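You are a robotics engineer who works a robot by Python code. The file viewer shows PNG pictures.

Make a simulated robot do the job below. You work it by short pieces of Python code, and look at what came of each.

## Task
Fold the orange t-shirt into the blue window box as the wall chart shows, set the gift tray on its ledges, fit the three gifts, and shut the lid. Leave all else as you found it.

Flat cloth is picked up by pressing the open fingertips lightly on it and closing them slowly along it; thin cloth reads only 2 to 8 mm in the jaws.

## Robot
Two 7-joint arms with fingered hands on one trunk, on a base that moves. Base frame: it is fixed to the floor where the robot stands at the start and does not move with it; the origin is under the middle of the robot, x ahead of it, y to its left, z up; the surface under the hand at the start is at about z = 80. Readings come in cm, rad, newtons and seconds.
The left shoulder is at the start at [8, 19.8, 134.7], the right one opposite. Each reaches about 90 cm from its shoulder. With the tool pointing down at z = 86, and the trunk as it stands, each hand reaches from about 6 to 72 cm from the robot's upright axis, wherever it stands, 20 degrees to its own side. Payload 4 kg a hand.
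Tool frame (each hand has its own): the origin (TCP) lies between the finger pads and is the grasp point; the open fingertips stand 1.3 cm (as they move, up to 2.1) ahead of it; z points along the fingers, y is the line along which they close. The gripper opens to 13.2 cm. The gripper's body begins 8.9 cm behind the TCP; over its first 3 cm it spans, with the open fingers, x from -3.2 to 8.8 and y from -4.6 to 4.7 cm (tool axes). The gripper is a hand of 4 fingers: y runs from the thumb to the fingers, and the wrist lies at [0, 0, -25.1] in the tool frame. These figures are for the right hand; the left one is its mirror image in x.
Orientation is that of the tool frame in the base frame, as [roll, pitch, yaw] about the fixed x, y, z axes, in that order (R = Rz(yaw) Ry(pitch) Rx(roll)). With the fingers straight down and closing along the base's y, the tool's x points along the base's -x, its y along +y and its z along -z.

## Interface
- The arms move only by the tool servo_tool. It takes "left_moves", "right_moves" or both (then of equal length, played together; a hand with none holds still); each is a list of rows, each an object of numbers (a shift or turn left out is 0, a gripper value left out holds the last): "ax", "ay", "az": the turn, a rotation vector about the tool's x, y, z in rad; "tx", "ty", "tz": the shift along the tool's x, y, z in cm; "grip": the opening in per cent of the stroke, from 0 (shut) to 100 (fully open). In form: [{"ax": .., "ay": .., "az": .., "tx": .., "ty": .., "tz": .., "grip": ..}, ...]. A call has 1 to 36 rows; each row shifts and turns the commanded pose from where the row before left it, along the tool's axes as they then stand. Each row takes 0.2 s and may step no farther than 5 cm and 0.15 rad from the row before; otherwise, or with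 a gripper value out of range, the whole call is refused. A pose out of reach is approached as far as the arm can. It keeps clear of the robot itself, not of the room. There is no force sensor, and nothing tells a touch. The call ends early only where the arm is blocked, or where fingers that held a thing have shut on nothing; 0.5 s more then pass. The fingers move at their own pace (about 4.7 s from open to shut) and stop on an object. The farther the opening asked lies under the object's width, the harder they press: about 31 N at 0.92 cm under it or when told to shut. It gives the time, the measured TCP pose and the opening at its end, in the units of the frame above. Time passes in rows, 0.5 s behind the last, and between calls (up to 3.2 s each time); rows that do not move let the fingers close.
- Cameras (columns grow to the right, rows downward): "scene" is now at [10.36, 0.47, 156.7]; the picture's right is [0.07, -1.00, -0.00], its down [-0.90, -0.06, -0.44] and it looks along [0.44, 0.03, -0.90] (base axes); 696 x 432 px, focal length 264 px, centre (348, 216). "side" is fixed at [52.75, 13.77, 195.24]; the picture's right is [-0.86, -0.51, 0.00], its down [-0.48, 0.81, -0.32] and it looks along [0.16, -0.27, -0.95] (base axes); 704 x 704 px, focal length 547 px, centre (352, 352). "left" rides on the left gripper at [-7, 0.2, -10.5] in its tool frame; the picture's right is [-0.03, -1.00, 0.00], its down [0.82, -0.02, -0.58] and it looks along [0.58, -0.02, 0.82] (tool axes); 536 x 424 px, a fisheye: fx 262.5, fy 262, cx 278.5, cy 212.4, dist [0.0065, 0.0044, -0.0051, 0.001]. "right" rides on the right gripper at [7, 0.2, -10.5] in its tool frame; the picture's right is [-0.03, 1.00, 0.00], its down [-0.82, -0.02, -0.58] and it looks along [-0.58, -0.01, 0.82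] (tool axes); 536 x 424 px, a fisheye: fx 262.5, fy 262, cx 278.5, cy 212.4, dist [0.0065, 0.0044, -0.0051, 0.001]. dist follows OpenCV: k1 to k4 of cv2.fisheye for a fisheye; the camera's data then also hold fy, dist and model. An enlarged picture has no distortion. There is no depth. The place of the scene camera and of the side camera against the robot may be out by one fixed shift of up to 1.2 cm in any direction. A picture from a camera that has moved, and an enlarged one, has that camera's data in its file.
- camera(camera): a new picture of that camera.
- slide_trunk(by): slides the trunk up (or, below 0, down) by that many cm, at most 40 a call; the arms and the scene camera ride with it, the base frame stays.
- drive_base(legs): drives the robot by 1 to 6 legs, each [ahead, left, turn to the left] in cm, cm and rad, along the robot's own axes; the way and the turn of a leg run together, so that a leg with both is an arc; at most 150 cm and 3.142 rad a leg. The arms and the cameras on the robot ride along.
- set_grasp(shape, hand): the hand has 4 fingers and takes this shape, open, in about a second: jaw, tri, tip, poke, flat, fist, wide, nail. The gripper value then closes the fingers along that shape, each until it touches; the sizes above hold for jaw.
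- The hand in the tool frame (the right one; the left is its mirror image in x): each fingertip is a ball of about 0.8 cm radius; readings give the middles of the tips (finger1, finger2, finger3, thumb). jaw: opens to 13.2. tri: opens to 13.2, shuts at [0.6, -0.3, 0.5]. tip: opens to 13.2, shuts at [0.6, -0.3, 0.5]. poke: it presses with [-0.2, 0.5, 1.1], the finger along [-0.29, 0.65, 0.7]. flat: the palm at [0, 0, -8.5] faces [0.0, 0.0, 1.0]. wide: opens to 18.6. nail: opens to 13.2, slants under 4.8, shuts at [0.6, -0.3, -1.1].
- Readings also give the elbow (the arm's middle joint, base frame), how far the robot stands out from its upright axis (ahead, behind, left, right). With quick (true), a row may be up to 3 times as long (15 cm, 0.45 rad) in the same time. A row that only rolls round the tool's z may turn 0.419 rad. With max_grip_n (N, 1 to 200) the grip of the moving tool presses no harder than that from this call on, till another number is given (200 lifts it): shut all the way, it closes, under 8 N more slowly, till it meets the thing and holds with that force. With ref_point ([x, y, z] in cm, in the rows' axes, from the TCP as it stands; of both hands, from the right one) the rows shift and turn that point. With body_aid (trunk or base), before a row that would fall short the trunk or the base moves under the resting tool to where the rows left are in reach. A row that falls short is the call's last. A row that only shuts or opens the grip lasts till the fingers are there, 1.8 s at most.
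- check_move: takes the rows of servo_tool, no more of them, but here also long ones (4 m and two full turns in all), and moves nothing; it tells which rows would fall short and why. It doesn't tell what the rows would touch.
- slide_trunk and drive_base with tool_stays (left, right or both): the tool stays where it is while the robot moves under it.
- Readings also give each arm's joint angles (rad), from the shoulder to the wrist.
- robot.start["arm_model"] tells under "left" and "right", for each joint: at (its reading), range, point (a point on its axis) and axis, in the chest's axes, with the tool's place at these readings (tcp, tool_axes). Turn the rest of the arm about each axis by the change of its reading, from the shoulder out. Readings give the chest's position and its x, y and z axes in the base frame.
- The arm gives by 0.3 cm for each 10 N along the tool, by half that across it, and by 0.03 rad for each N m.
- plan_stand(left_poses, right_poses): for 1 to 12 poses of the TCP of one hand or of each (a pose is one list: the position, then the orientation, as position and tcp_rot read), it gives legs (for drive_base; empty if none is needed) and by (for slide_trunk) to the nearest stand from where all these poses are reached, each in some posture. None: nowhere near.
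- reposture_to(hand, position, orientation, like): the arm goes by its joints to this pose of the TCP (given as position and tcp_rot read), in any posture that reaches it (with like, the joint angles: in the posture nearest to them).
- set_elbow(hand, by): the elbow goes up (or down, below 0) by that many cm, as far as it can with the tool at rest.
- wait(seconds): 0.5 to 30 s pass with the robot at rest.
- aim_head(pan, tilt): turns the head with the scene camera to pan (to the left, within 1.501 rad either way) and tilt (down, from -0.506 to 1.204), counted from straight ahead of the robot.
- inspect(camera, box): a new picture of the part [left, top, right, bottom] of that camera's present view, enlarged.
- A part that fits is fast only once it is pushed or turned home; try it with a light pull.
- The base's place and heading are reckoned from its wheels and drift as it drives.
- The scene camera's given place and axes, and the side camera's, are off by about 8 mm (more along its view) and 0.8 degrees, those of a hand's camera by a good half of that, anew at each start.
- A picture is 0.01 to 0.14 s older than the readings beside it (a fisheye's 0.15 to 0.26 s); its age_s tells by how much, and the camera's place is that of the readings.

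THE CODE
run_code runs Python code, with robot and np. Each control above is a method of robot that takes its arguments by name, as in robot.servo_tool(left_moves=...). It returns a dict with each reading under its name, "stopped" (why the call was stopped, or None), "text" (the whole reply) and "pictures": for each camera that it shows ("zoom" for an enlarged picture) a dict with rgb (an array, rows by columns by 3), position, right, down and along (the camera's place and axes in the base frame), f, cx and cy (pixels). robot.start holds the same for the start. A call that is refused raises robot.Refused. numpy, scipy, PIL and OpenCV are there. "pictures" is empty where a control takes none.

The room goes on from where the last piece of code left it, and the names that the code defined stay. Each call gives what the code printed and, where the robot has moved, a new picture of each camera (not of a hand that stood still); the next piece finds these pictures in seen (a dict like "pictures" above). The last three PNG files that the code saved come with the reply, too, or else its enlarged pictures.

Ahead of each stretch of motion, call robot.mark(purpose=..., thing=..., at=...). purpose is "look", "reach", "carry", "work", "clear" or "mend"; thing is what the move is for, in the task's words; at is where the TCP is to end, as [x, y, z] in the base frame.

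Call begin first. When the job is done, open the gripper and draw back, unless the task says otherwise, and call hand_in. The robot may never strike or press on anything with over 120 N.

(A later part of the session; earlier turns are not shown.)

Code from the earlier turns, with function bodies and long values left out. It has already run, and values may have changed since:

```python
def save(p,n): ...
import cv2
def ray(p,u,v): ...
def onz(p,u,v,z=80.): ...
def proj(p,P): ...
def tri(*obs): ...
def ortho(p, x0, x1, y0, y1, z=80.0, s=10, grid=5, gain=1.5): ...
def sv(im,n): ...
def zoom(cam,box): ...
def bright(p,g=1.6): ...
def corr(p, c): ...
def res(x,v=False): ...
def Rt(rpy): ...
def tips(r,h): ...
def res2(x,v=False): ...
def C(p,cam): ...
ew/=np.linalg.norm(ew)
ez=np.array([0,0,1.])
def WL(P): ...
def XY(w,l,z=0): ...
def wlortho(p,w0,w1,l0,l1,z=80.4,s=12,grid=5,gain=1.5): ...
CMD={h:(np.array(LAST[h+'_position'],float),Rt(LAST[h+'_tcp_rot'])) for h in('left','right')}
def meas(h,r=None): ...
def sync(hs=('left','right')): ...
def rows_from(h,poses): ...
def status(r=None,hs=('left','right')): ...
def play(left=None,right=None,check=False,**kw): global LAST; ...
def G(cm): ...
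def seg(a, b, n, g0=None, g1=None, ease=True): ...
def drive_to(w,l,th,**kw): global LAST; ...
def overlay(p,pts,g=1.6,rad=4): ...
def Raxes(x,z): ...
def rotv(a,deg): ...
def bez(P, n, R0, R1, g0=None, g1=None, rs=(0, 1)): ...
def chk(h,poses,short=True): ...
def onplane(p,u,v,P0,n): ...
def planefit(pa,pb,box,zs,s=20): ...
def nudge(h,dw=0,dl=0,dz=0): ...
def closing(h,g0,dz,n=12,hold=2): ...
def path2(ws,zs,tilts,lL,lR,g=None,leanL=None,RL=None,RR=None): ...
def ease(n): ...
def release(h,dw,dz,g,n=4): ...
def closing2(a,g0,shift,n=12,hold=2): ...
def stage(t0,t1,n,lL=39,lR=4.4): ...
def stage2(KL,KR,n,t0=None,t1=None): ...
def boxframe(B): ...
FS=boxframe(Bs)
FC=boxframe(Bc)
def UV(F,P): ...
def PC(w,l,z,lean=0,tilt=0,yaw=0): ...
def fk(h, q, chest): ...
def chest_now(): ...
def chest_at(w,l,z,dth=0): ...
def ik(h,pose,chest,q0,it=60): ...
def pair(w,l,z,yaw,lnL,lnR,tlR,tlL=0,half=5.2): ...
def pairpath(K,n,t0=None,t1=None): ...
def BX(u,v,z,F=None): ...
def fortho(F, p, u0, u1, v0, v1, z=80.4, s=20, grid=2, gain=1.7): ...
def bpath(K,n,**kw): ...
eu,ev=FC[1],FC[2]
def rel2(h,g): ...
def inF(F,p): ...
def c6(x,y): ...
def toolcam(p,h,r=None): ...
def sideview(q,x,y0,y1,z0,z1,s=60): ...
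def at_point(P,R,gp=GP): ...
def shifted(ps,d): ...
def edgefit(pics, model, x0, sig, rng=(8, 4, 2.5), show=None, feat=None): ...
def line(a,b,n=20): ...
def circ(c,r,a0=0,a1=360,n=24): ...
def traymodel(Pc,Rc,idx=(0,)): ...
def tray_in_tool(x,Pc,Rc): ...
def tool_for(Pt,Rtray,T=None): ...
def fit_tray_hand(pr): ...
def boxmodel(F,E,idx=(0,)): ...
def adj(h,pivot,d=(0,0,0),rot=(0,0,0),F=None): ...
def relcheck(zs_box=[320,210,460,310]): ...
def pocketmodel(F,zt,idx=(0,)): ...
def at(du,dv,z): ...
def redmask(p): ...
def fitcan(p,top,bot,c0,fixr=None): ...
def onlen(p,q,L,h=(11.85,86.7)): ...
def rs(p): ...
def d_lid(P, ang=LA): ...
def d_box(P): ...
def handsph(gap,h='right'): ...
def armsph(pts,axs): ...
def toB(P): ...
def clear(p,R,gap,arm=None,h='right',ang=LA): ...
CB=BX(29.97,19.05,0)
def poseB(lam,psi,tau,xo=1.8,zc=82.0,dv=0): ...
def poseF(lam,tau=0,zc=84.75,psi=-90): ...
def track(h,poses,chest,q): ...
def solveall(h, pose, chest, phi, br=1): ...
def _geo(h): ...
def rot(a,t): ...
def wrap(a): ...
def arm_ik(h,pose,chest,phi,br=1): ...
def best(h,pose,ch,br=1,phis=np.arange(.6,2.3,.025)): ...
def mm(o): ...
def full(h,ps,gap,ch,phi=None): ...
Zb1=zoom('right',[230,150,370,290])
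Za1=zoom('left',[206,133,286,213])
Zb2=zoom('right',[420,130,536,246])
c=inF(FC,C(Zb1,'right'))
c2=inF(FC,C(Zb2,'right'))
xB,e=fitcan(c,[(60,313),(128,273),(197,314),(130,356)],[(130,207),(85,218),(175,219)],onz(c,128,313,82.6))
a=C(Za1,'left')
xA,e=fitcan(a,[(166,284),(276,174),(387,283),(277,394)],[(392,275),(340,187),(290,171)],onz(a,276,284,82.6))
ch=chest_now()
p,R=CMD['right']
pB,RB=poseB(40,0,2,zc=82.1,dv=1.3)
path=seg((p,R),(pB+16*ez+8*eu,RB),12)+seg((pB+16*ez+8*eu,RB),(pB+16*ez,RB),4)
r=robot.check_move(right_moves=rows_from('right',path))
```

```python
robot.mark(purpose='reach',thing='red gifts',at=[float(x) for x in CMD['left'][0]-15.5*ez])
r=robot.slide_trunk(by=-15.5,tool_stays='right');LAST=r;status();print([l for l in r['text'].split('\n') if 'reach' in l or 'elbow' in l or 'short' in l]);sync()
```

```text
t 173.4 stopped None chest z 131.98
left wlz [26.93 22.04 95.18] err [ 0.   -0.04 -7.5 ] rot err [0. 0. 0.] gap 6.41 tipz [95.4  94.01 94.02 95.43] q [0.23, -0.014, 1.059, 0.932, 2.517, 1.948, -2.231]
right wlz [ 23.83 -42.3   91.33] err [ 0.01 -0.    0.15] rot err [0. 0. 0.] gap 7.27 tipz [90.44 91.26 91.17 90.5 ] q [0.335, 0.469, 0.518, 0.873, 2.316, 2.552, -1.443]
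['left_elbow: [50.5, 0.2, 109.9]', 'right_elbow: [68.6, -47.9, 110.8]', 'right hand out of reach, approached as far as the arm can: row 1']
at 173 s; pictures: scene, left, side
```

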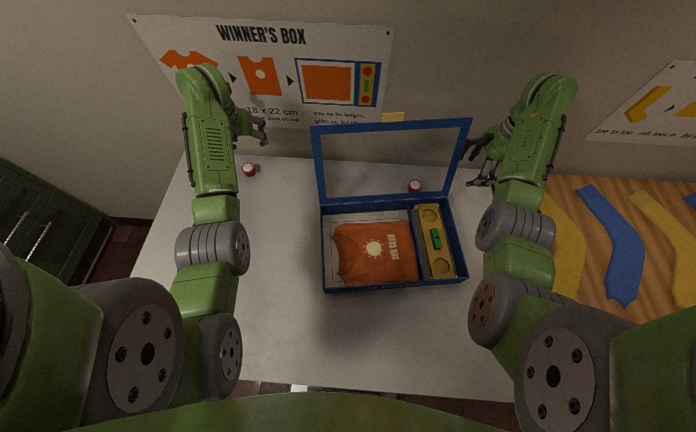

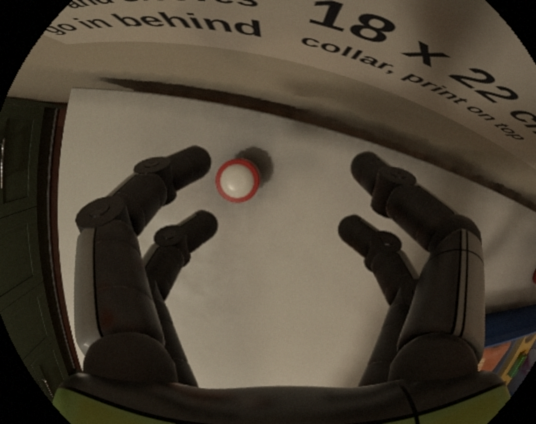

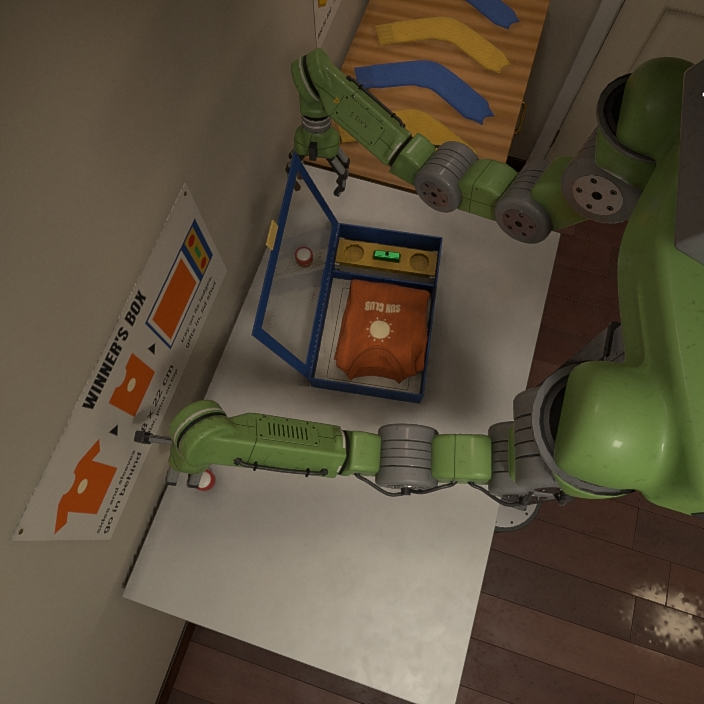

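```python
Zw=zoom('side',[270,35,400,215]);sv(bright(Zw,1.6),'a.png')
p,R,pts,axs=fk('right',LAST['right_joint angles'],chest_now());W=pts[5];s=inF(FS,C(Zw,'side'))
S=handsph(7.27);P=toB(CMD['right'][0]+S[:,:3]@CMD['right'][1].T);P=np.vstack([P,toB(W)]);rr=np.r_[S[:,3],5.3]
im=bright(Zw,1.6).copy()
for X,r_ in zip(P,rr):
    uv=proj(s,X)[0];d=(X-s['position'])@s['along'];cv2.circle(im,(int(uv[0]),int(uv[1])),int(r_*s['f']/d),(0,255,255),1)
sv(im,'b.png');print(WL(W))
```

```text
[ 24.55 -47.45 115.91]
at 173 s; pictures: a.png, b.png
```

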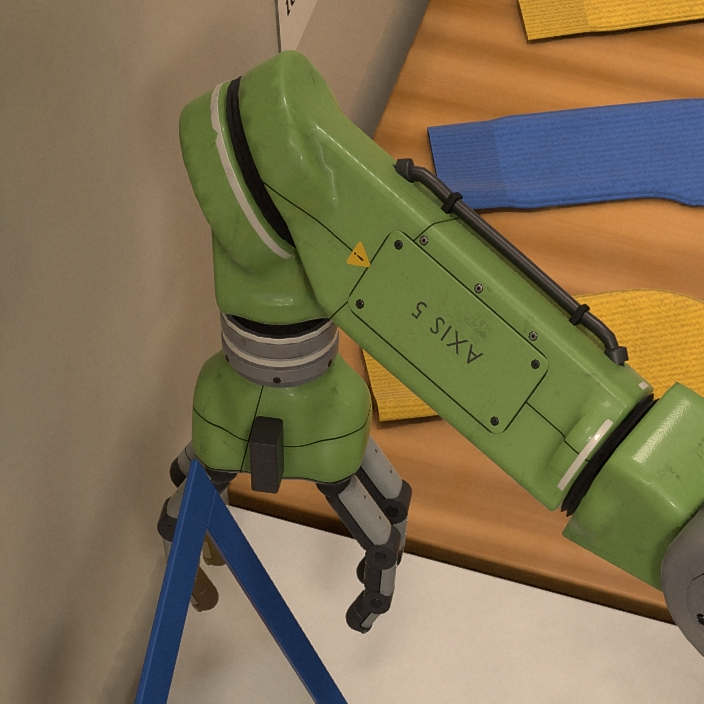

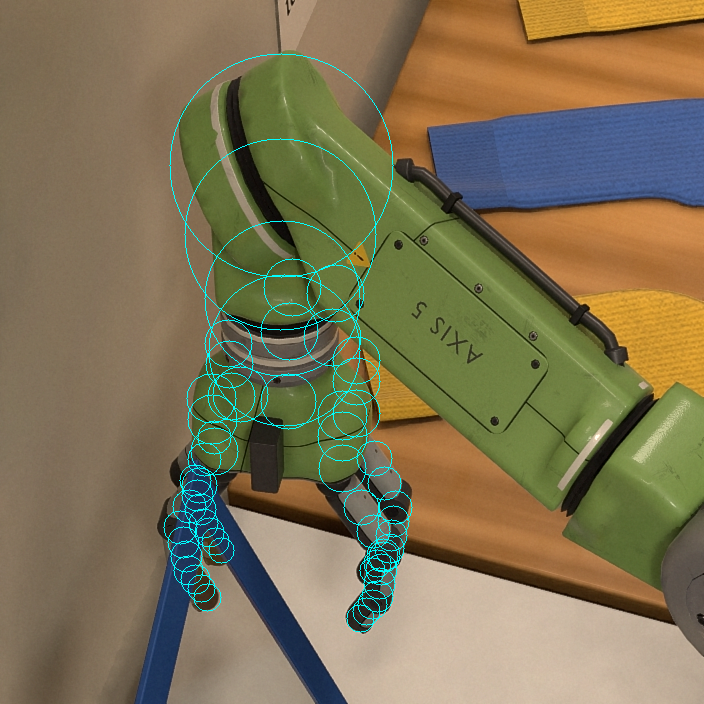

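```python
CB=BX(29.8,19.03,0)
pB,RB=poseB(40,0,2,zc=82.1,dv=1.3)
pre=pB+10.5*eu-1.0*ev+1.0*ez
hi=pre+8.3*ez
path=seg(CMD['right'],(hi,RB),8,G(7.3),G(7.6))
ch=chest_now()
for ps in path:
    m,q,c,pts=full('right',ps[:2],7.6,ch);print(round(float(m),2),q,{k:round(float(v),1) for k,v in c.items()})
ch2=(ch[0]-8.3*ez,ch[1]);m,q,c,pts=full('right',(pre,RB),7.6,ch2);print(m,q,c,toB(pts[3]))
m,q,c,pts=full('right',(pB,RB),7.6,ch2);print(m,q,c,toB(pts[3]))
r=play(right=path+seg((hi,RB),(pB+8.3*ez,RB),5),check=True)
```

```text
0.41 [ 0.34  0.43  0.72  0.62  2.45  2.42 -1.36] {'lid': 3.4, 'box': 5.6, 'wall': 4.0, 'table': 9.6, 'i': 12.0}
0.38 [ 0.35  0.49  0.63  0.66  2.46  2.48 -1.39] {'lid': 2.8, 'box': 5.6, 'wall': 3.8, 'table': 9.7, 'i': 12.0}
0.36 [ 0.37  0.54  0.57  0.64  2.5   2.51 -1.41] {'lid': 2.2, 'box': 5.7, 'wall': 3.6, 'table': 9.8, 'i': 12.0}
0.32 [ 0.38  0.61  0.48  0.64  2.54  2.54 -1.43] {'lid': 1.5, 'box': 5.8, 'wall': 3.2, 'table': 9.8, 'i': 12.0}
0.28 [ 0.39  0.69  0.36  0.65  2.57  2.58 -1.45] {'lid': 0.8, 'box': 6.1, 'wall': 2.6, 'table': 9.9, 'i': 12.0}
0.25 [ 0.4   0.77  0.22  0.69  2.61  2.61 -1.47] {'lid': 0.2, 'box': 5.9, 'wall': 2.1, 'table': 10.0, 'i': 12.0}
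0.22 [ 0.4   0.87  0.05  0.73  2.64  2.63 -1.49] {'lid': -0.2, 'box': 5.7, 'wall': 1.7, 'table': 10.1, 'i': 12.0}
0.19 [ 0.41  0.96 -0.11  0.77  2.67  2.63 -1.49] {'lid': -0.6, 'box': 5.6, 'wall': 1.4, 'table': 10.2, 'i': 12.0}
0.1920549691683533 [ 0.41  0.96 -0.11  0.77  2.67  2.63 -1.49] {'lid': np.float64(1.1432201947328338), 'box': np.float64(1.582922174936142), 'wall': np.float64(1.3994470547501736), 'table': np.float64(1.906545130087946), 'i': 15} [[ 38.98  -5.93 105.77]]
0.11057187304751226 [ 0.24  0.7   0.04  1.01  2.75  2.62 -1.25] {'lid': np.float64(0.6727757697021379), 'box': np.float64(1.8831929096671154), 'wall': np.float64(2.054115865561845), 'table': np.float64(0.9065451300879459), 'i': 23} [[ 33.12  -7.34 100.93]]
every row is in reach
right fingertips at the last pose, as now bent (base frame): [[90.4, -33.7, 90.5], [89.5, -31.2, 92.8], [97.8, -27.8, 92.5], [98.8, -30.4, 90.2]]
at 173 s; pictures: scene, side
```

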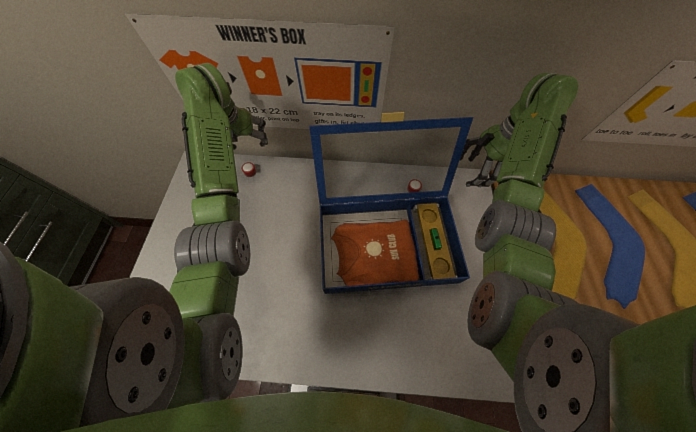

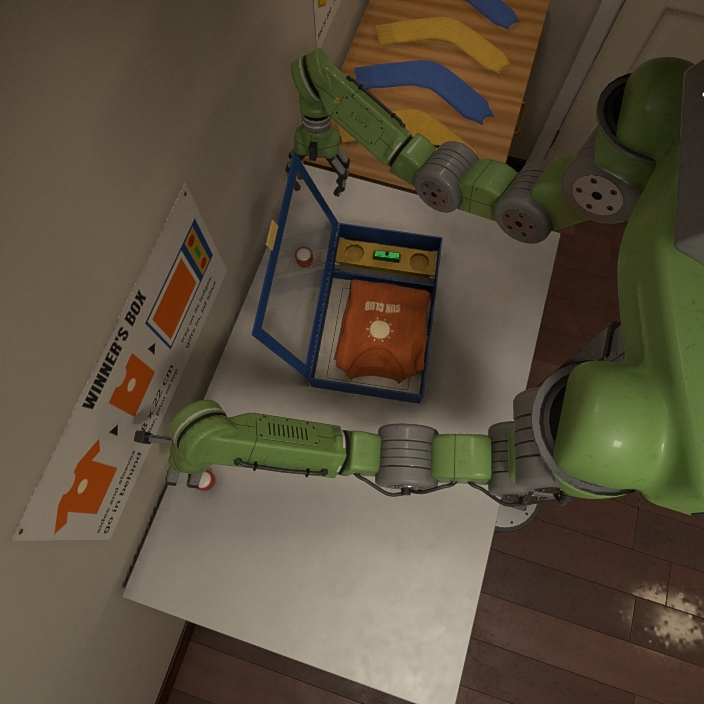

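```python
pre=pB+13*eu-1.8*ev+1.0*ez
hi=pre+8.6*ez
path=seg(CMD['right'],(hi,RB),7,G(7.3),G(7.6))
ch=chest_now();ok=True
for ps in path:
    m,q,c,pts=full('right',ps[:2],7.6,ch);print(round(float(m),2),{k:round(float(v),1) for k,v in c.items()});ok&=min(c['lid'],c['wall'])>1.2
r=play(right=path,check=True)
if ok and 'every row' in r['text']:
    robot.mark(purpose='reach',thing='red gift behind the lid',at=[float(x) for x in pre])
    r=play(right=path);status()
    if not r['stopped'] and abs(meas('right')[0][2]-hi[2])<.4 and meas('left')[0][2]>94.5:
        r=robot.slide_trunk(by=-8.6);LAST=r;sync();status();print(r['right_elbow'],UV(FC,r['right_elbow']),UV(FC,CMD['right'][0]),UV(FC,pre))
```

```text
0.42 {'lid': 3.5, 'box': 5.8, 'wall': 4.0, 'table': 9.6, 'i': 12.0}
0.38 {'lid': 3.3, 'box': 6.0, 'wall': 3.8, 'table': 9.8, 'i': 12.0}
0.34 {'lid': 2.9, 'box': 6.2, 'wall': 3.6, 'table': 9.9, 'i': 12.0}
0.3 {'lid': 2.6, 'box': 6.6, 'wall': 3.1, 'table': 10.1, 'i': 12.0}
0.26 {'lid': 2.3, 'box': 6.9, 'wall': 2.5, 'table': 10.2, 'i': 12.0}
0.24 {'lid': 2.1, 'box': 7.2, 'wall': 2.1, 'table': 10.4, 'i': 12.0}
0.18 {'lid': 2.0, 'box': 7.1, 'wall': 1.8, 'table': 10.5, 'i': 12.0}
every row is in reach
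right fingertips at the last pose, as now bent (base frame): [[93.6, -46.5, 91.8], [92.7, -43.9, 94.1], [101.0, -40.5, 93.8], [102.0, -43.1, 91.5]]
t 176.0 stopped None chest z 131.98
left wlz [26.94 22.02 95.18] err [ 0.01 -0.02  0.  ] rot err [0. 0. 0.] gap 6.41 tipz [95.4  94.01 94.02 95.43] q [0.23, -0.014, 1.061, 0.934, 2.517, 1.948, -2.231]
right wlz [ 24.72 -40.13  93.27] err [-0.02  0.01  0.11] rot err [0.08 0.17 0.26] gap 7.47 tipz [91.89 94.15 93.91 91.63] q [0.452, 0.911, 0.159, 0.485, 2.697, 2.56, -1.513]
t 177.6 stopped None chest z 123.44
left wlz [26.92 22.   86.68] err [0. 0. 0.] rot err [0. 0. 0.] gap 6.41 tipz [86.91 85.51 85.51 86.93] q [0.229, -0.012, 1.056, 0.937, 2.515, 1.951, -2.231]
right wlz [ 24.68 -40.1   84.66] err [0. 0. 0.] rot err [0. 0. 0.] gap 7.47 tipz [83.28 85.54 85.3  83.02] q [0.45, 0.922, 0.126, 0.515, 2.69, 2.571, -1.518]
[74.2, -51.9, 108.0] [ 40.46  -6.03 108.  ] [41.63 18.53 84.66] [41.68 18.58 84.56]
at 178 s; pictures: scene, right, left, side
```

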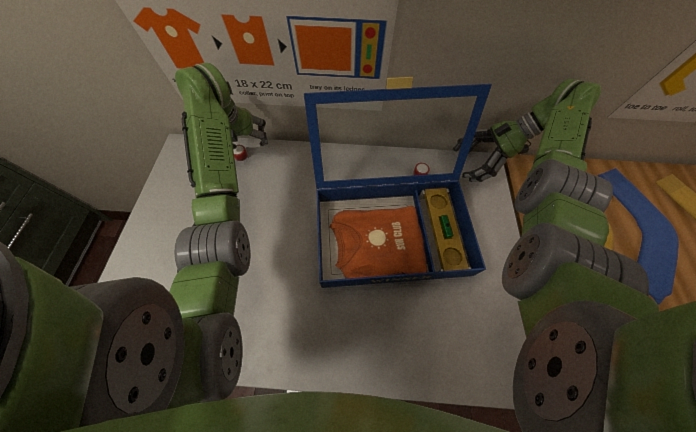

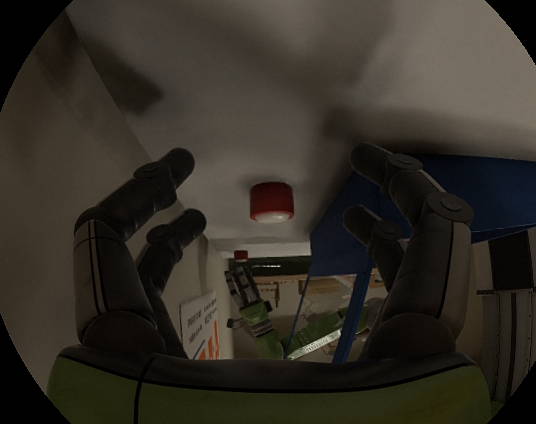

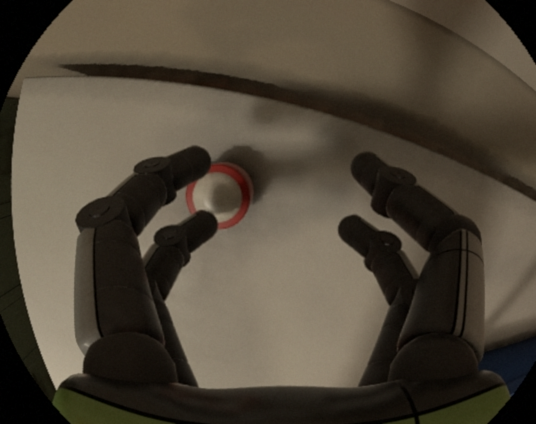

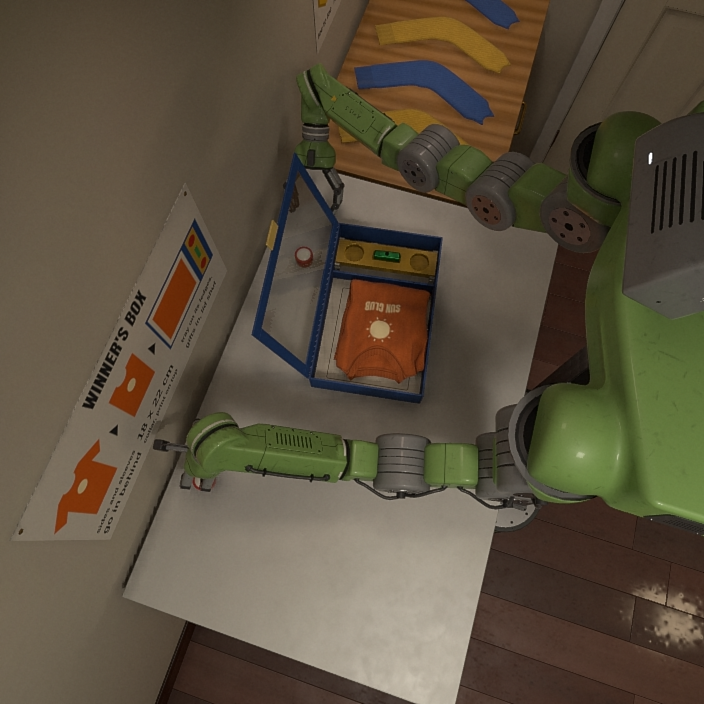

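```python
Zb3=zoom('right',[230,160,320,250]);c=inF(FC,C(Zb3,'right'))
im=overlay(C(Zb3,'right'),np.array([CB+z*ez+2.1*(np.cos(t)*eu+np.sin(t)*ev) for z in(80.06,82.62) for t in np.arange(0,6.28,.3)]),2.5,2);sv(im,'a.png')
pB,RB=poseB(40,0,2,zc=82.1,dv=1.3)
pB=pB-.03*eu
S_=[12.3,11,9.4,7.6,5.8,4.1,2.6,1.4,.5,0]
path=[(pB+s*eu+np.interp(s,[0,7,9.4,11,13],[0,0,-.35,-.9,-1.8])*ev+np.interp(s,[0,2,13],[0,0,1.])*ez,RB,G(7.6)) for s in S_]
ch=chest_now();ok=True
for ps in path:
    m,q,c,pts=full('right',ps[:2],7.6,ch);print(round(float(m),2),{k:round(float(v),1) for k,v in c.items()})
r=play(right=path,check=True)
```

```text
0.2 {'lid': 2.2, 'box': 2.3, 'wall': 1.6, 'table': 1.8, 'i': 13.0}
0.17 {'lid': 1.6, 'box': 1.9, 'wall': 1.2, 'table': 1.7, 'i': 15.0}
0.16 {'lid': 1.2, 'box': 1.8, 'wall': 0.9, 'table': 1.6, 'i': 16.0}
0.15 {'lid': 0.7, 'box': 2.1, 'wall': 1.0, 'table': 1.4, 'i': 18.0}
0.14 {'lid': 0.8, 'box': 2.0, 'wall': 1.2, 'table': 1.3, 'i': 18.0}
0.14 {'lid': 0.9, 'box': 1.9, 'wall': 1.4, 'table': 1.1, 'i': 18.0}
0.14 {'lid': 0.9, 'box': 1.9, 'wall': 1.7, 'table': 1.0, 'i': 23.0}
0.14 {'lid': 0.7, 'box': 1.9, 'wall': 1.8, 'table': 0.9, 'i': 23.0}
0.12 {'lid': 0.7, 'box': 1.9, 'wall': 2.0, 'table': 0.9, 'i': 23.0}
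0.11 {'lid': 0.7, 'box': 1.9, 'wall': 2.1, 'table': 0.9, 'i': 23.0}
every row is in reach
right fingertips at the last pose, as now bent (base frame): [[90.5, -33.7, 82.1], [89.5, -31.2, 84.4], [98.0, -27.8, 84.1], [98.9, -30.4, 81.8]]
at 178 s; pictures: scene, side, a.png
```

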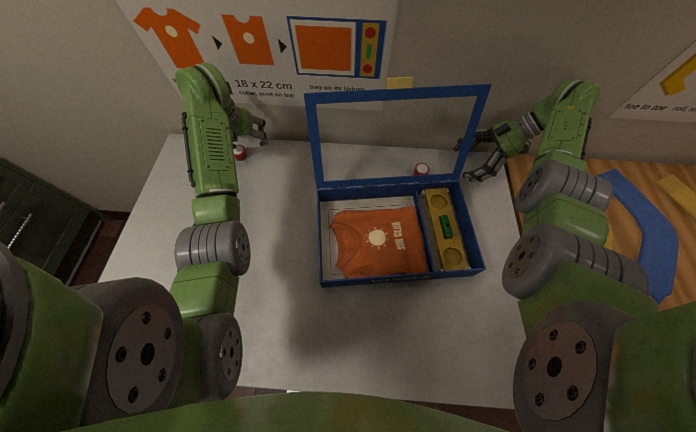

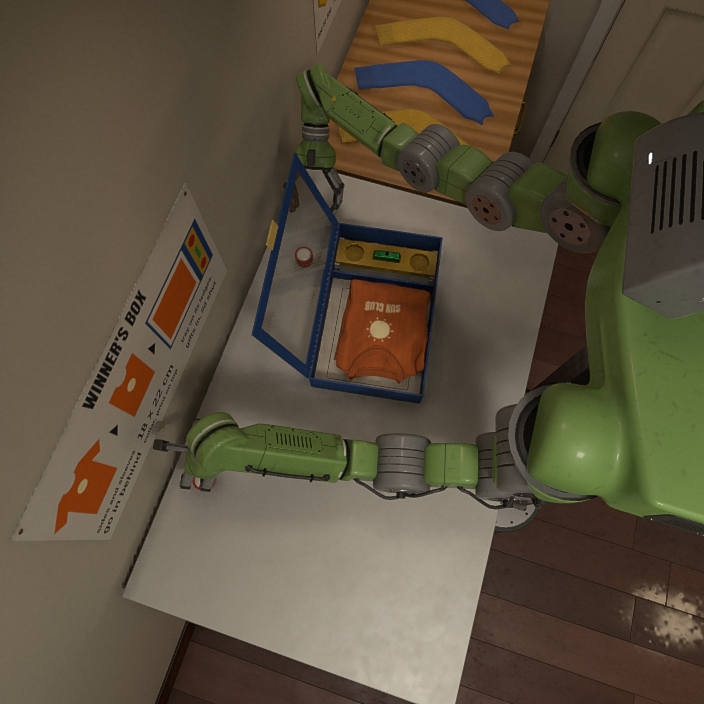

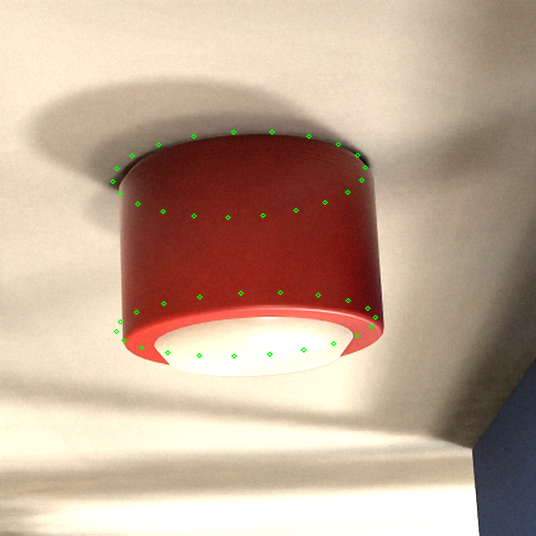

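```python
robot.mark(purpose='reach',thing='red gift behind the lid',at=[float(x) for x in path[-1][0]])
r=play(right=path);status(hs=('right',));print(UV(FC,r['right_elbow']));print([UV(FC,t) for t in tips(r,'right')])
Zb4=zoom('right',[170,60,400,290]);sv(bright(Zb4,2.6),'a.png')
Zb5=zoom('side',[270,200,350,280]);sv(bright(Zb5,1.8),'b.png')
```

```text
t 180.6 stopped None chest z 123.44
right wlz [ 24.55 -27.08  83.43] err [ 0.07 -0.09 -0.13] rot err [ 0.08 -0.16 -0.28] gap 7.47 tipz [82.03 84.28 84.09 81.81] q [0.241, 0.609, 0.257, 0.864, 2.786, 2.574, -1.227]
[ 33.1   -7.69 101.6 ]
[array([29.72, 15.91, 82.03]), array([26.98, 15.81, 84.28]), array([27.  , 25.11, 84.09]), array([29.79, 24.89, 81.81])]
at 181 s; pictures: scene, right, side, a.png, b.png
```

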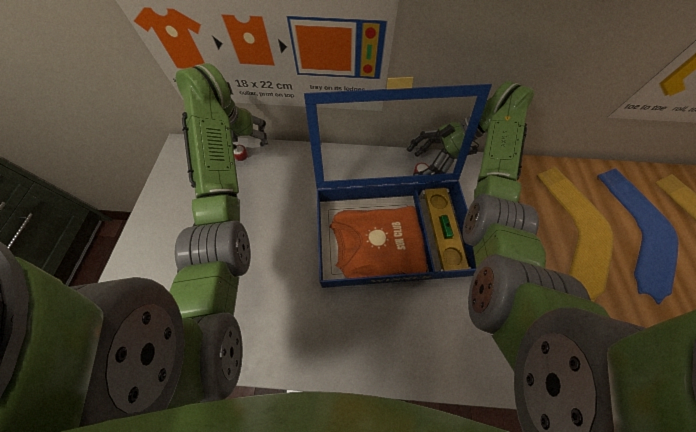

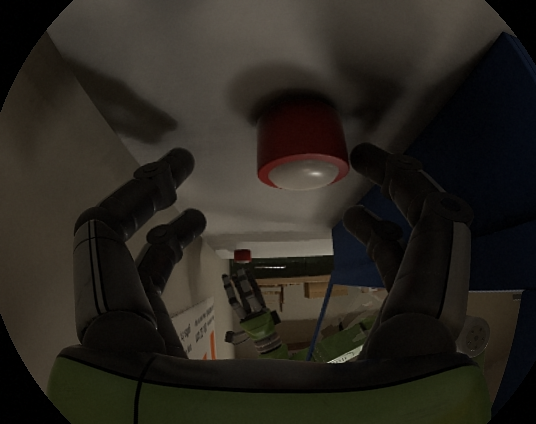

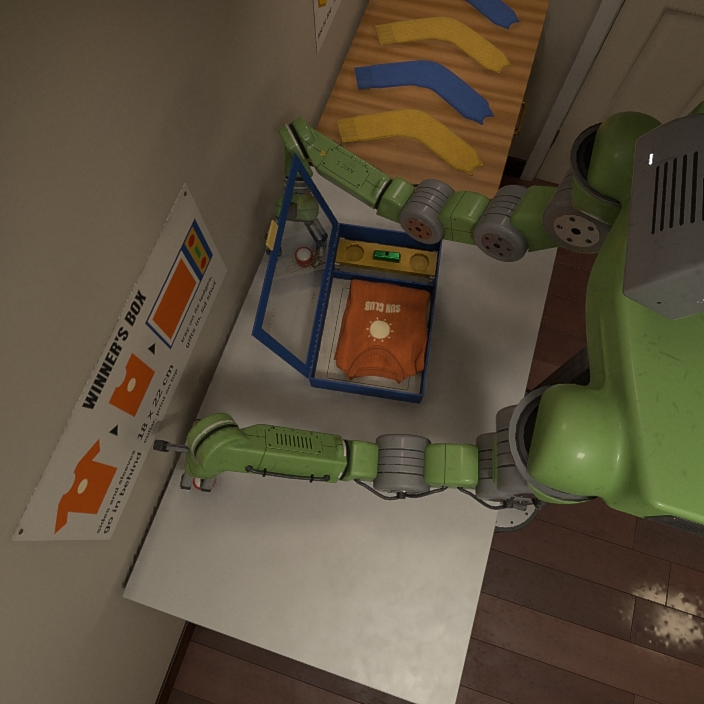

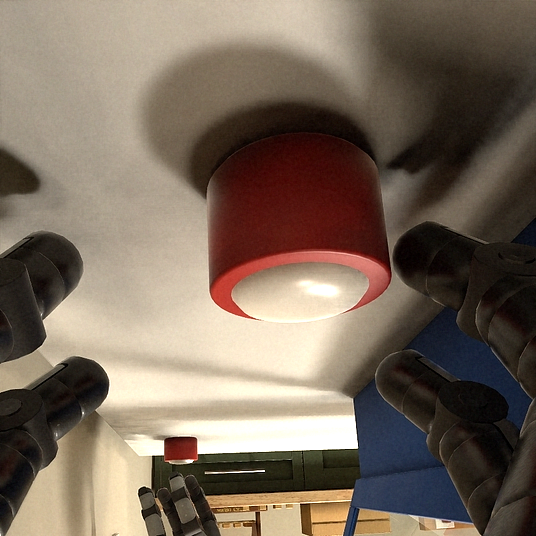

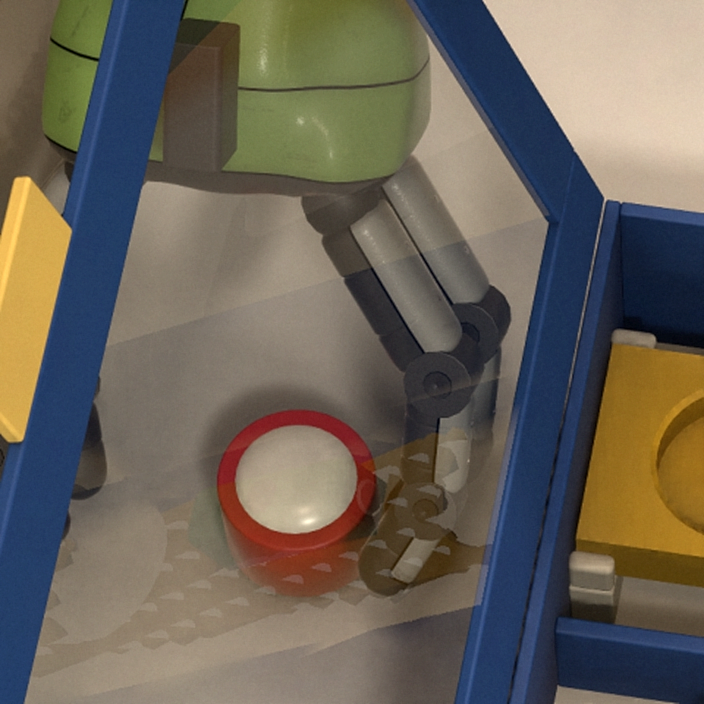

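```python
c=inF(FC,C(Zb4,'right'))
x,e=fitcan(c,[(209,293),(300,250),(392,274),(240,262),(360,254)],[(297,133),(235,154),(360,146)],(29.8,19));print(x,e)
T=toB(tips(LAST,'right'));print(proj(c,T))
s=inF(FS,C(Zb5,'side'));print(onz(s,297,479,82.7),onz(s,388,566,84.28),T[1])
im=overlay(c,np.vstack([T]+[np.array([x[0]+x[2]*np.cos(t),x[1]+x[2]*np.sin(t),z]) for z in(80.06,80.06+x[3]) for t in np.arange(0,6.28,.3)]),2.8,2);sv(cv2.resize(im,None,fx=1.6,fy=1.6),'a.png')
```

```text
[29.73 18.99  2.16  2.68] 0.04704758781230112
[[424.11 257.94]
 [407.95 374.15]
 [ 82.62 383.16]
 [ 55.7  267.55]]
[29.95 19.01 82.7 ] [27.02 15.95 84.28] [26.98 15.81 84.28]
at 181 s; pictures: a.png
```

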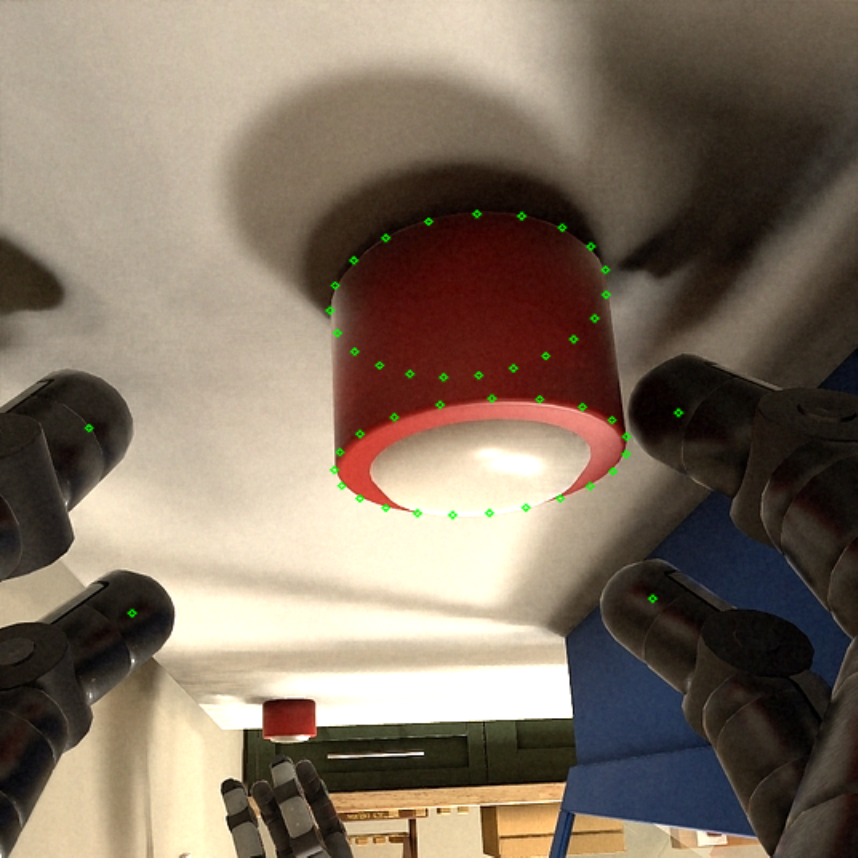

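```python
p0,R0=CMD['right'];p1=p0+.15*ez+.06*eu-.25*ev
path=seg((p0,R0),(p1,R0),9,G(7.6),G(3.9),ease=False)+[(p1,R0,G(3.4))]
robot.mark(purpose='reach',thing='red gift behind the lid',at=[float(x) for x in p1])
r=play(right=path,max_grip_n=10);status(hs=('right',));print(r['right_fingertips']);print([UV(FC,t) for t in tips(r,'right')])
Zb4=zoom('right',[170,60,400,290]);sv(bright(Zb4,2.6),'a.png')
Zb5=zoom('side',[270,200,350,280]);sv(bright(Zb5,1.8),'b.png')
```

```text
t 183.7 stopped None chest z 123.44
right wlz [ 24.34 -27.19  83.6 ] err [ 0.1  -0.11 -0.11] rot err [ 0.1  -0.2  -0.21] gap 3.26 tipz [82.16 84.74 84.71 81.94] q [0.244, 0.597, 0.271, 0.873, 2.772, 2.595, -1.239]
[[1.75, 2.59, 0.52], [-1.83, 1.04, 0.09], [-1.8, -1.05, 0.02], [1.84, -2.61, 0.52]]
[array([29.83, 17.58, 82.16]), array([27.37, 19.22, 84.74]), array([27.44, 21.31, 84.71]), array([29.91, 22.77, 81.94])]
at 184 s; pictures: scene, right, side, a.png, b.png
```

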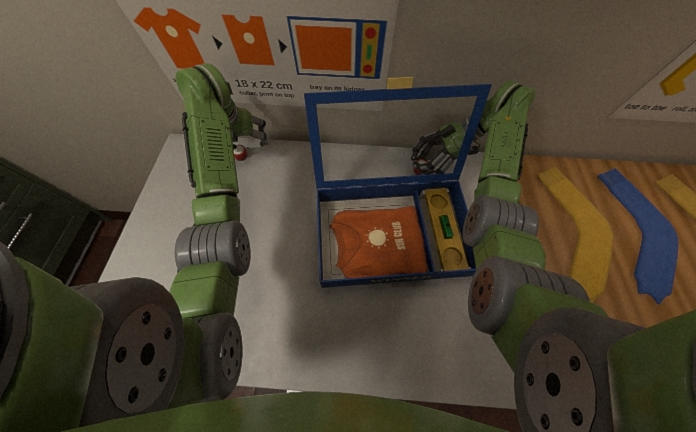

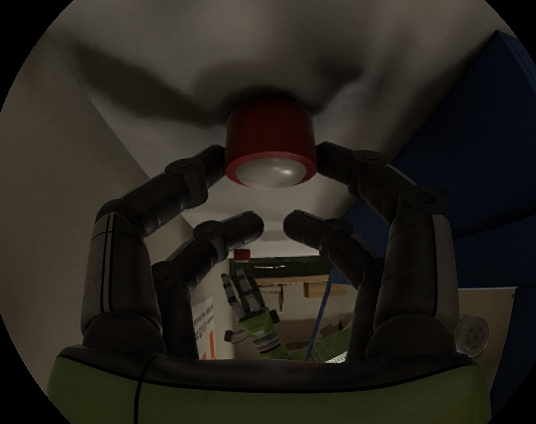

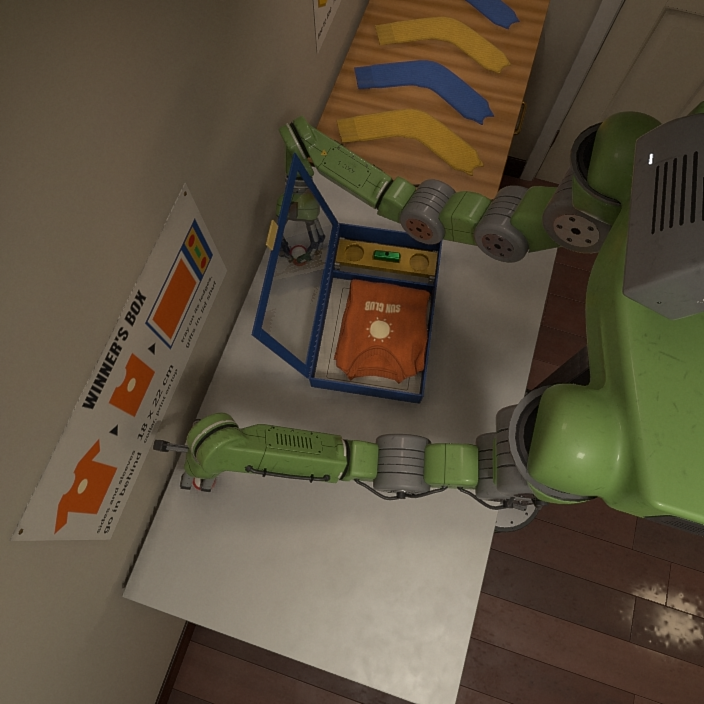

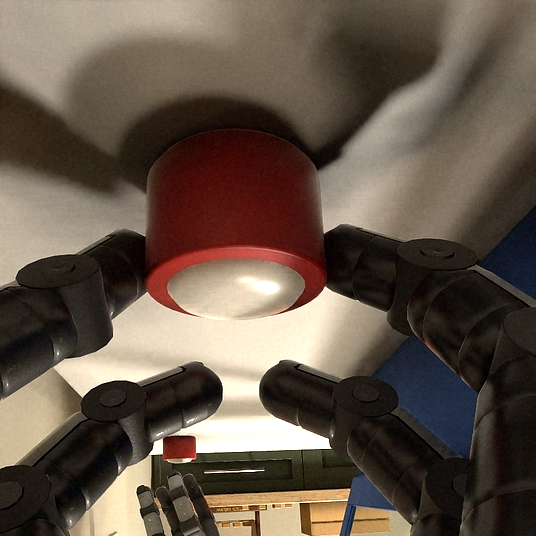

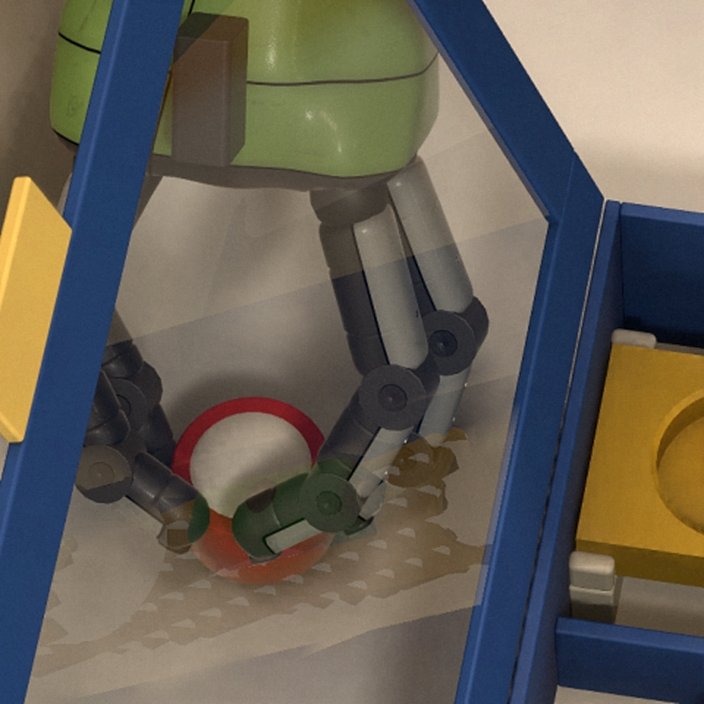

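```python
c=inF(FC,C(Zb4,'right'))
x,e=fitcan(c,[(146,280),(236,245),(327,272),(175,256),(298,252)],[(234,129),(172,146),(298,144)],(29.8,20));print(x,e)
pm,Rm=meas('right');pinch=(tips(LAST,'right')[0]+tips(LAST,'right')[3])/2
canB_tool=Rm.T@(BX(x[0]+.1,x[1],80.06)-pm);upB_tool=Rm.T@ez;print(canB_tool,upB_tool)
Zb4ref=Zb4;RBm=Rm
p0,R0=CMD['right']
K=[(0,0,.4),(.6,0,.7),(2,0,.75),(4,0,.75),(6.3,0,.75),(8.6,-.1,.8),(10.6,-.5,1.3),(12,-1.0,2.6),(12.8,-1.5,4.4),(13.1,-1.8,6.2),(13.2,-2,7.4),(13.2,-2,8)]
path=[(p0+a*eu+b*ev+z*ez,R0,None) for a,b,z in K]
ch=chest_now()
for ps in path:
    m,q,c,pts=full('right',ps[:2],3.9,ch);print(round(float(m),2),{k:round(float(v),1) for k,v in c.items()})
r=play(right=path,check=True)
if 'every row' in r['text']:
    robot.mark(purpose='carry',thing='red gift from behind the lid',at=[float(x) for x in path[-1][0]])
    r=play(right=path);status(hs=('right',));print(r['right_fingertips'])
    Zb6=zoom('right',[170,60,400,290]);sv(bright(Zb6,2.2),'a.png')
```

```text
[29.85 20.24  2.17  2.7 ] 0.022857788666688972
[ 3.13 -0.14  1.99] [-0.64  0.03 -0.77]
0.15 {'lid': 0.3, 'box': 2.1, 'wall': 2.3, 'table': 1.5, 'i': 23.0}
0.16 {'lid': 0.2, 'box': 2.1, 'wall': 2.2, 'table': 1.8, 'i': 23.0}
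0.16 {'lid': 0.2, 'box': 2.1, 'wall': 2.0, 'table': 1.9, 'i': 23.0}
0.18 {'lid': 0.8, 'box': 2.1, 'wall': 1.7, 'table': 1.9, 'i': 18.0}
0.18 {'lid': 0.8, 'box': 2.7, 'wall': 1.3, 'table': 1.9, 'i': 18.0}
0.18 {'lid': 1.3, 'box': 3.0, 'wall': 1.0, 'table': 1.9, 'i': 18.0}
0.19 {'lid': 2.3, 'box': 3.3, 'wall': 1.1, 'table': 2.4, 'i': 16.0}
0.2 {'lid': 2.7, 'box': 3.9, 'wall': 1.4, 'table': 3.7, 'i': 15.0}
0.22 {'lid': 2.8, 'box': 4.5, 'wall': 1.8, 'table': 5.5, 'i': 13.0}
0.21 {'lid': 2.6, 'box': 5.5, 'wall': 2.0, 'table': 7.3, 'i': 12.0}
0.15 {'lid': 2.4, 'box': 6.3, 'wall': 2.2, 'table': 8.5, 'i': 12.0}
0.15 {'lid': 2.3, 'box': 6.8, 'wall': 2.2, 'table': 9.1, 'i': 12.0}
every row is in reach
right fingertips at the last pose, as now bent (base frame): [[95.1, -46.2, 90.2], [95.7, -43.3, 92.8], [97.7, -42.6, 92.8], [99.9, -44.3, 90.0]]
t 187.4 stopped None chest z 123.75
right wlz [ 24.31 -40.54  91.63] err [-0.02 -0.1  -0.08] rot err [-0.22 -0.17 -0.32] gap 3.48 tipz [90.12 92.53 92.36 89.92] q [0.461, 0.785, 0.538, 0.36, 2.47, 2.852, -1.693]
[[1.84, 2.7, 0.55], [-1.82, 2.21, 0.44], [-1.78, -2.19, 0.44], [1.78, -2.71, 0.63]]
at 187 s; pictures: scene, right, side, a.png
```

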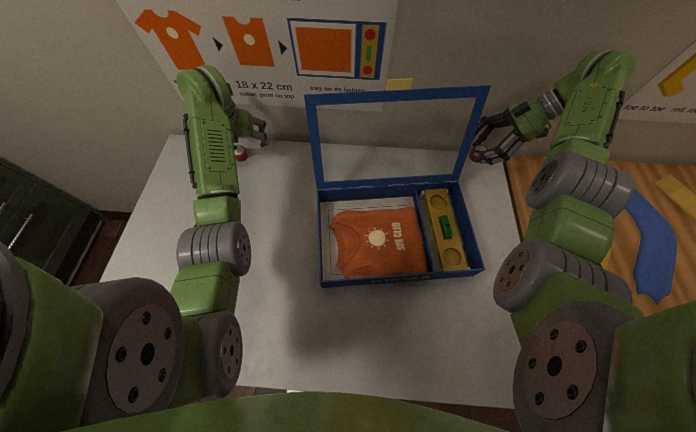

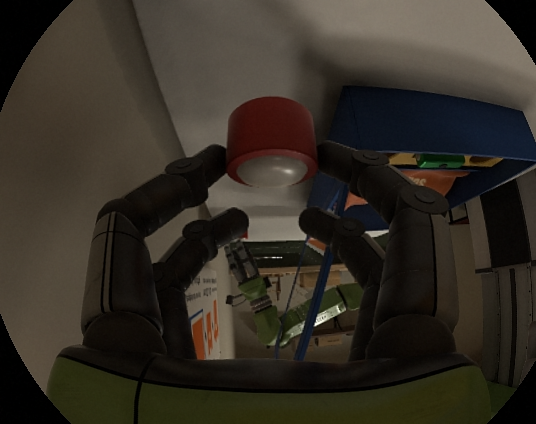

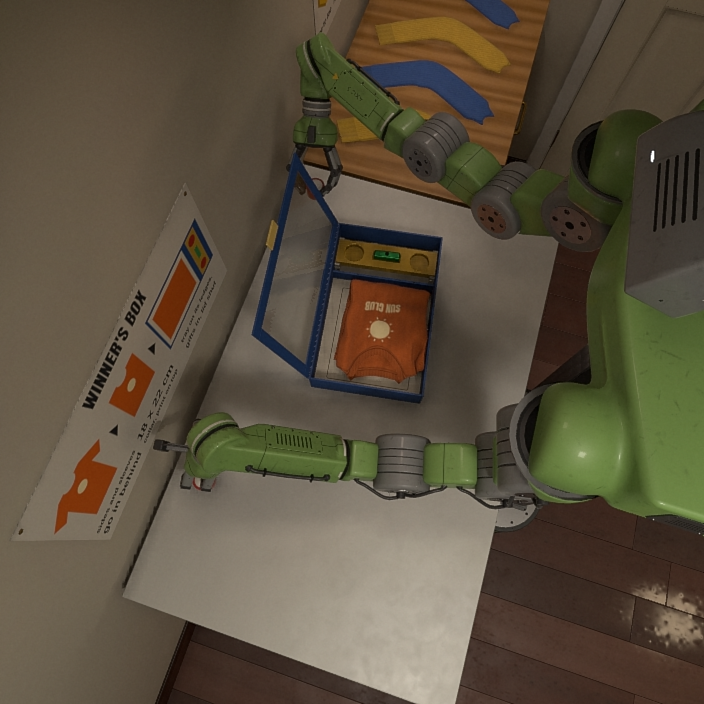

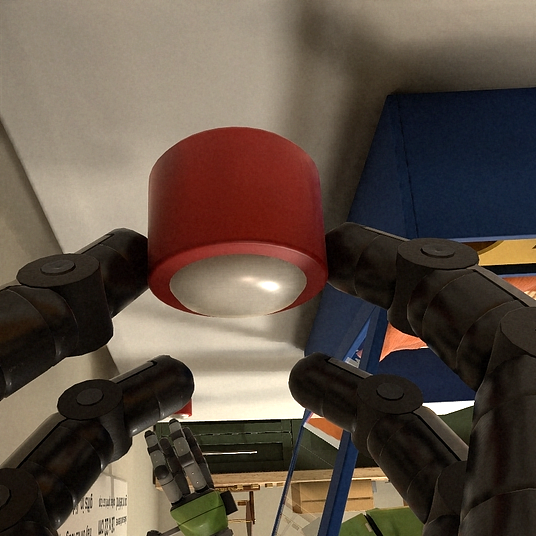

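```python
CA=XY(25.7,25.83,0);RA=rotv(ez,62)@Raxes(-ew,-ez)
p0,R0=CMD['left']
path=bez([p0,p0+.3*(CA+86.7*ez-p0)+.2*ez,CA+86.6*ez,CA+85.4*ez],11,R0,RA,G(6.4),G(5.4))+[(CA+z*ez,RA,G(5.4)) for z in(84.4,83.4,82.8,82.6)]
def canclear(p,R,gap,h,Cc):
    S=handsph(gap,h);P=p+S[:,:3]@R.T;dr=np.maximum(np.linalg.norm((P-Cc)[:,:2],axis=1)-2.15,0);dz=np.maximum(P[:,2]-83.1,0);return (np.hypot(dr,dz)-S[:,3]).min()
print([(round(float(canclear(p,R,g*.132,'left',CA)),1),round(float(clear(p,R,g*.132,h='left')['wall']),1)) for p,R,g in path])
r=play(left=path,check=True)
if 'every row' in r['text']:
    robot.mark(purpose='reach',thing='red gift on the left',at=[float(x) for x in path[-1][0]])
    r=play(left=path);status()
    Za2=zoom('left',[170,90,390,310]);sv(bright(Za2,1.6),'a.png')
```

```text
[(1.6, 3.1), (1.7, 2.8), (1.7, 2.6), (1.7, 2.4), (1.8, 2.3), (1.9, 2.2), (2.0, 2.3), (2.0, 2.4), (2.0, 2.5), (1.9, 2.6), (1.8, 2.6), (1.2, 2.6), (1.1, 2.6), (1.1, 2.6), (1.1, 2.6)]
every row is in reach
left fingertips at the last pose, as now bent (base frame): [[80.2, 23.3, 82.0], [79.3, 19.8, 82.0], [87.0, 17.8, 82.0], [87.9, 21.3, 82.0]]
t 191.6 stopped None chest z 123.75
left wlz [25.7  25.71 82.5 ] err [-0.   -0.12 -0.1 ] rot err [ 0.01  0.02 -0.05] gap 5.49 tipz [81.93 82.04 81.98 82.05] q [0.297, 0.44, 0.719, 0.616, 2.356, 2.215, -1.576]
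right wlz [ 24.31 -40.52  91.68] err [-0.02 -0.08 -0.03] rot err [-0.22 -0.17 -0.32] gap 3.47 tipz [90.17 92.64 92.41 89.97] q [0.461, 0.782, 0.546, 0.356, 2.468, 2.855, -1.696]
at 192 s; pictures: scene, left, side, a.png
```

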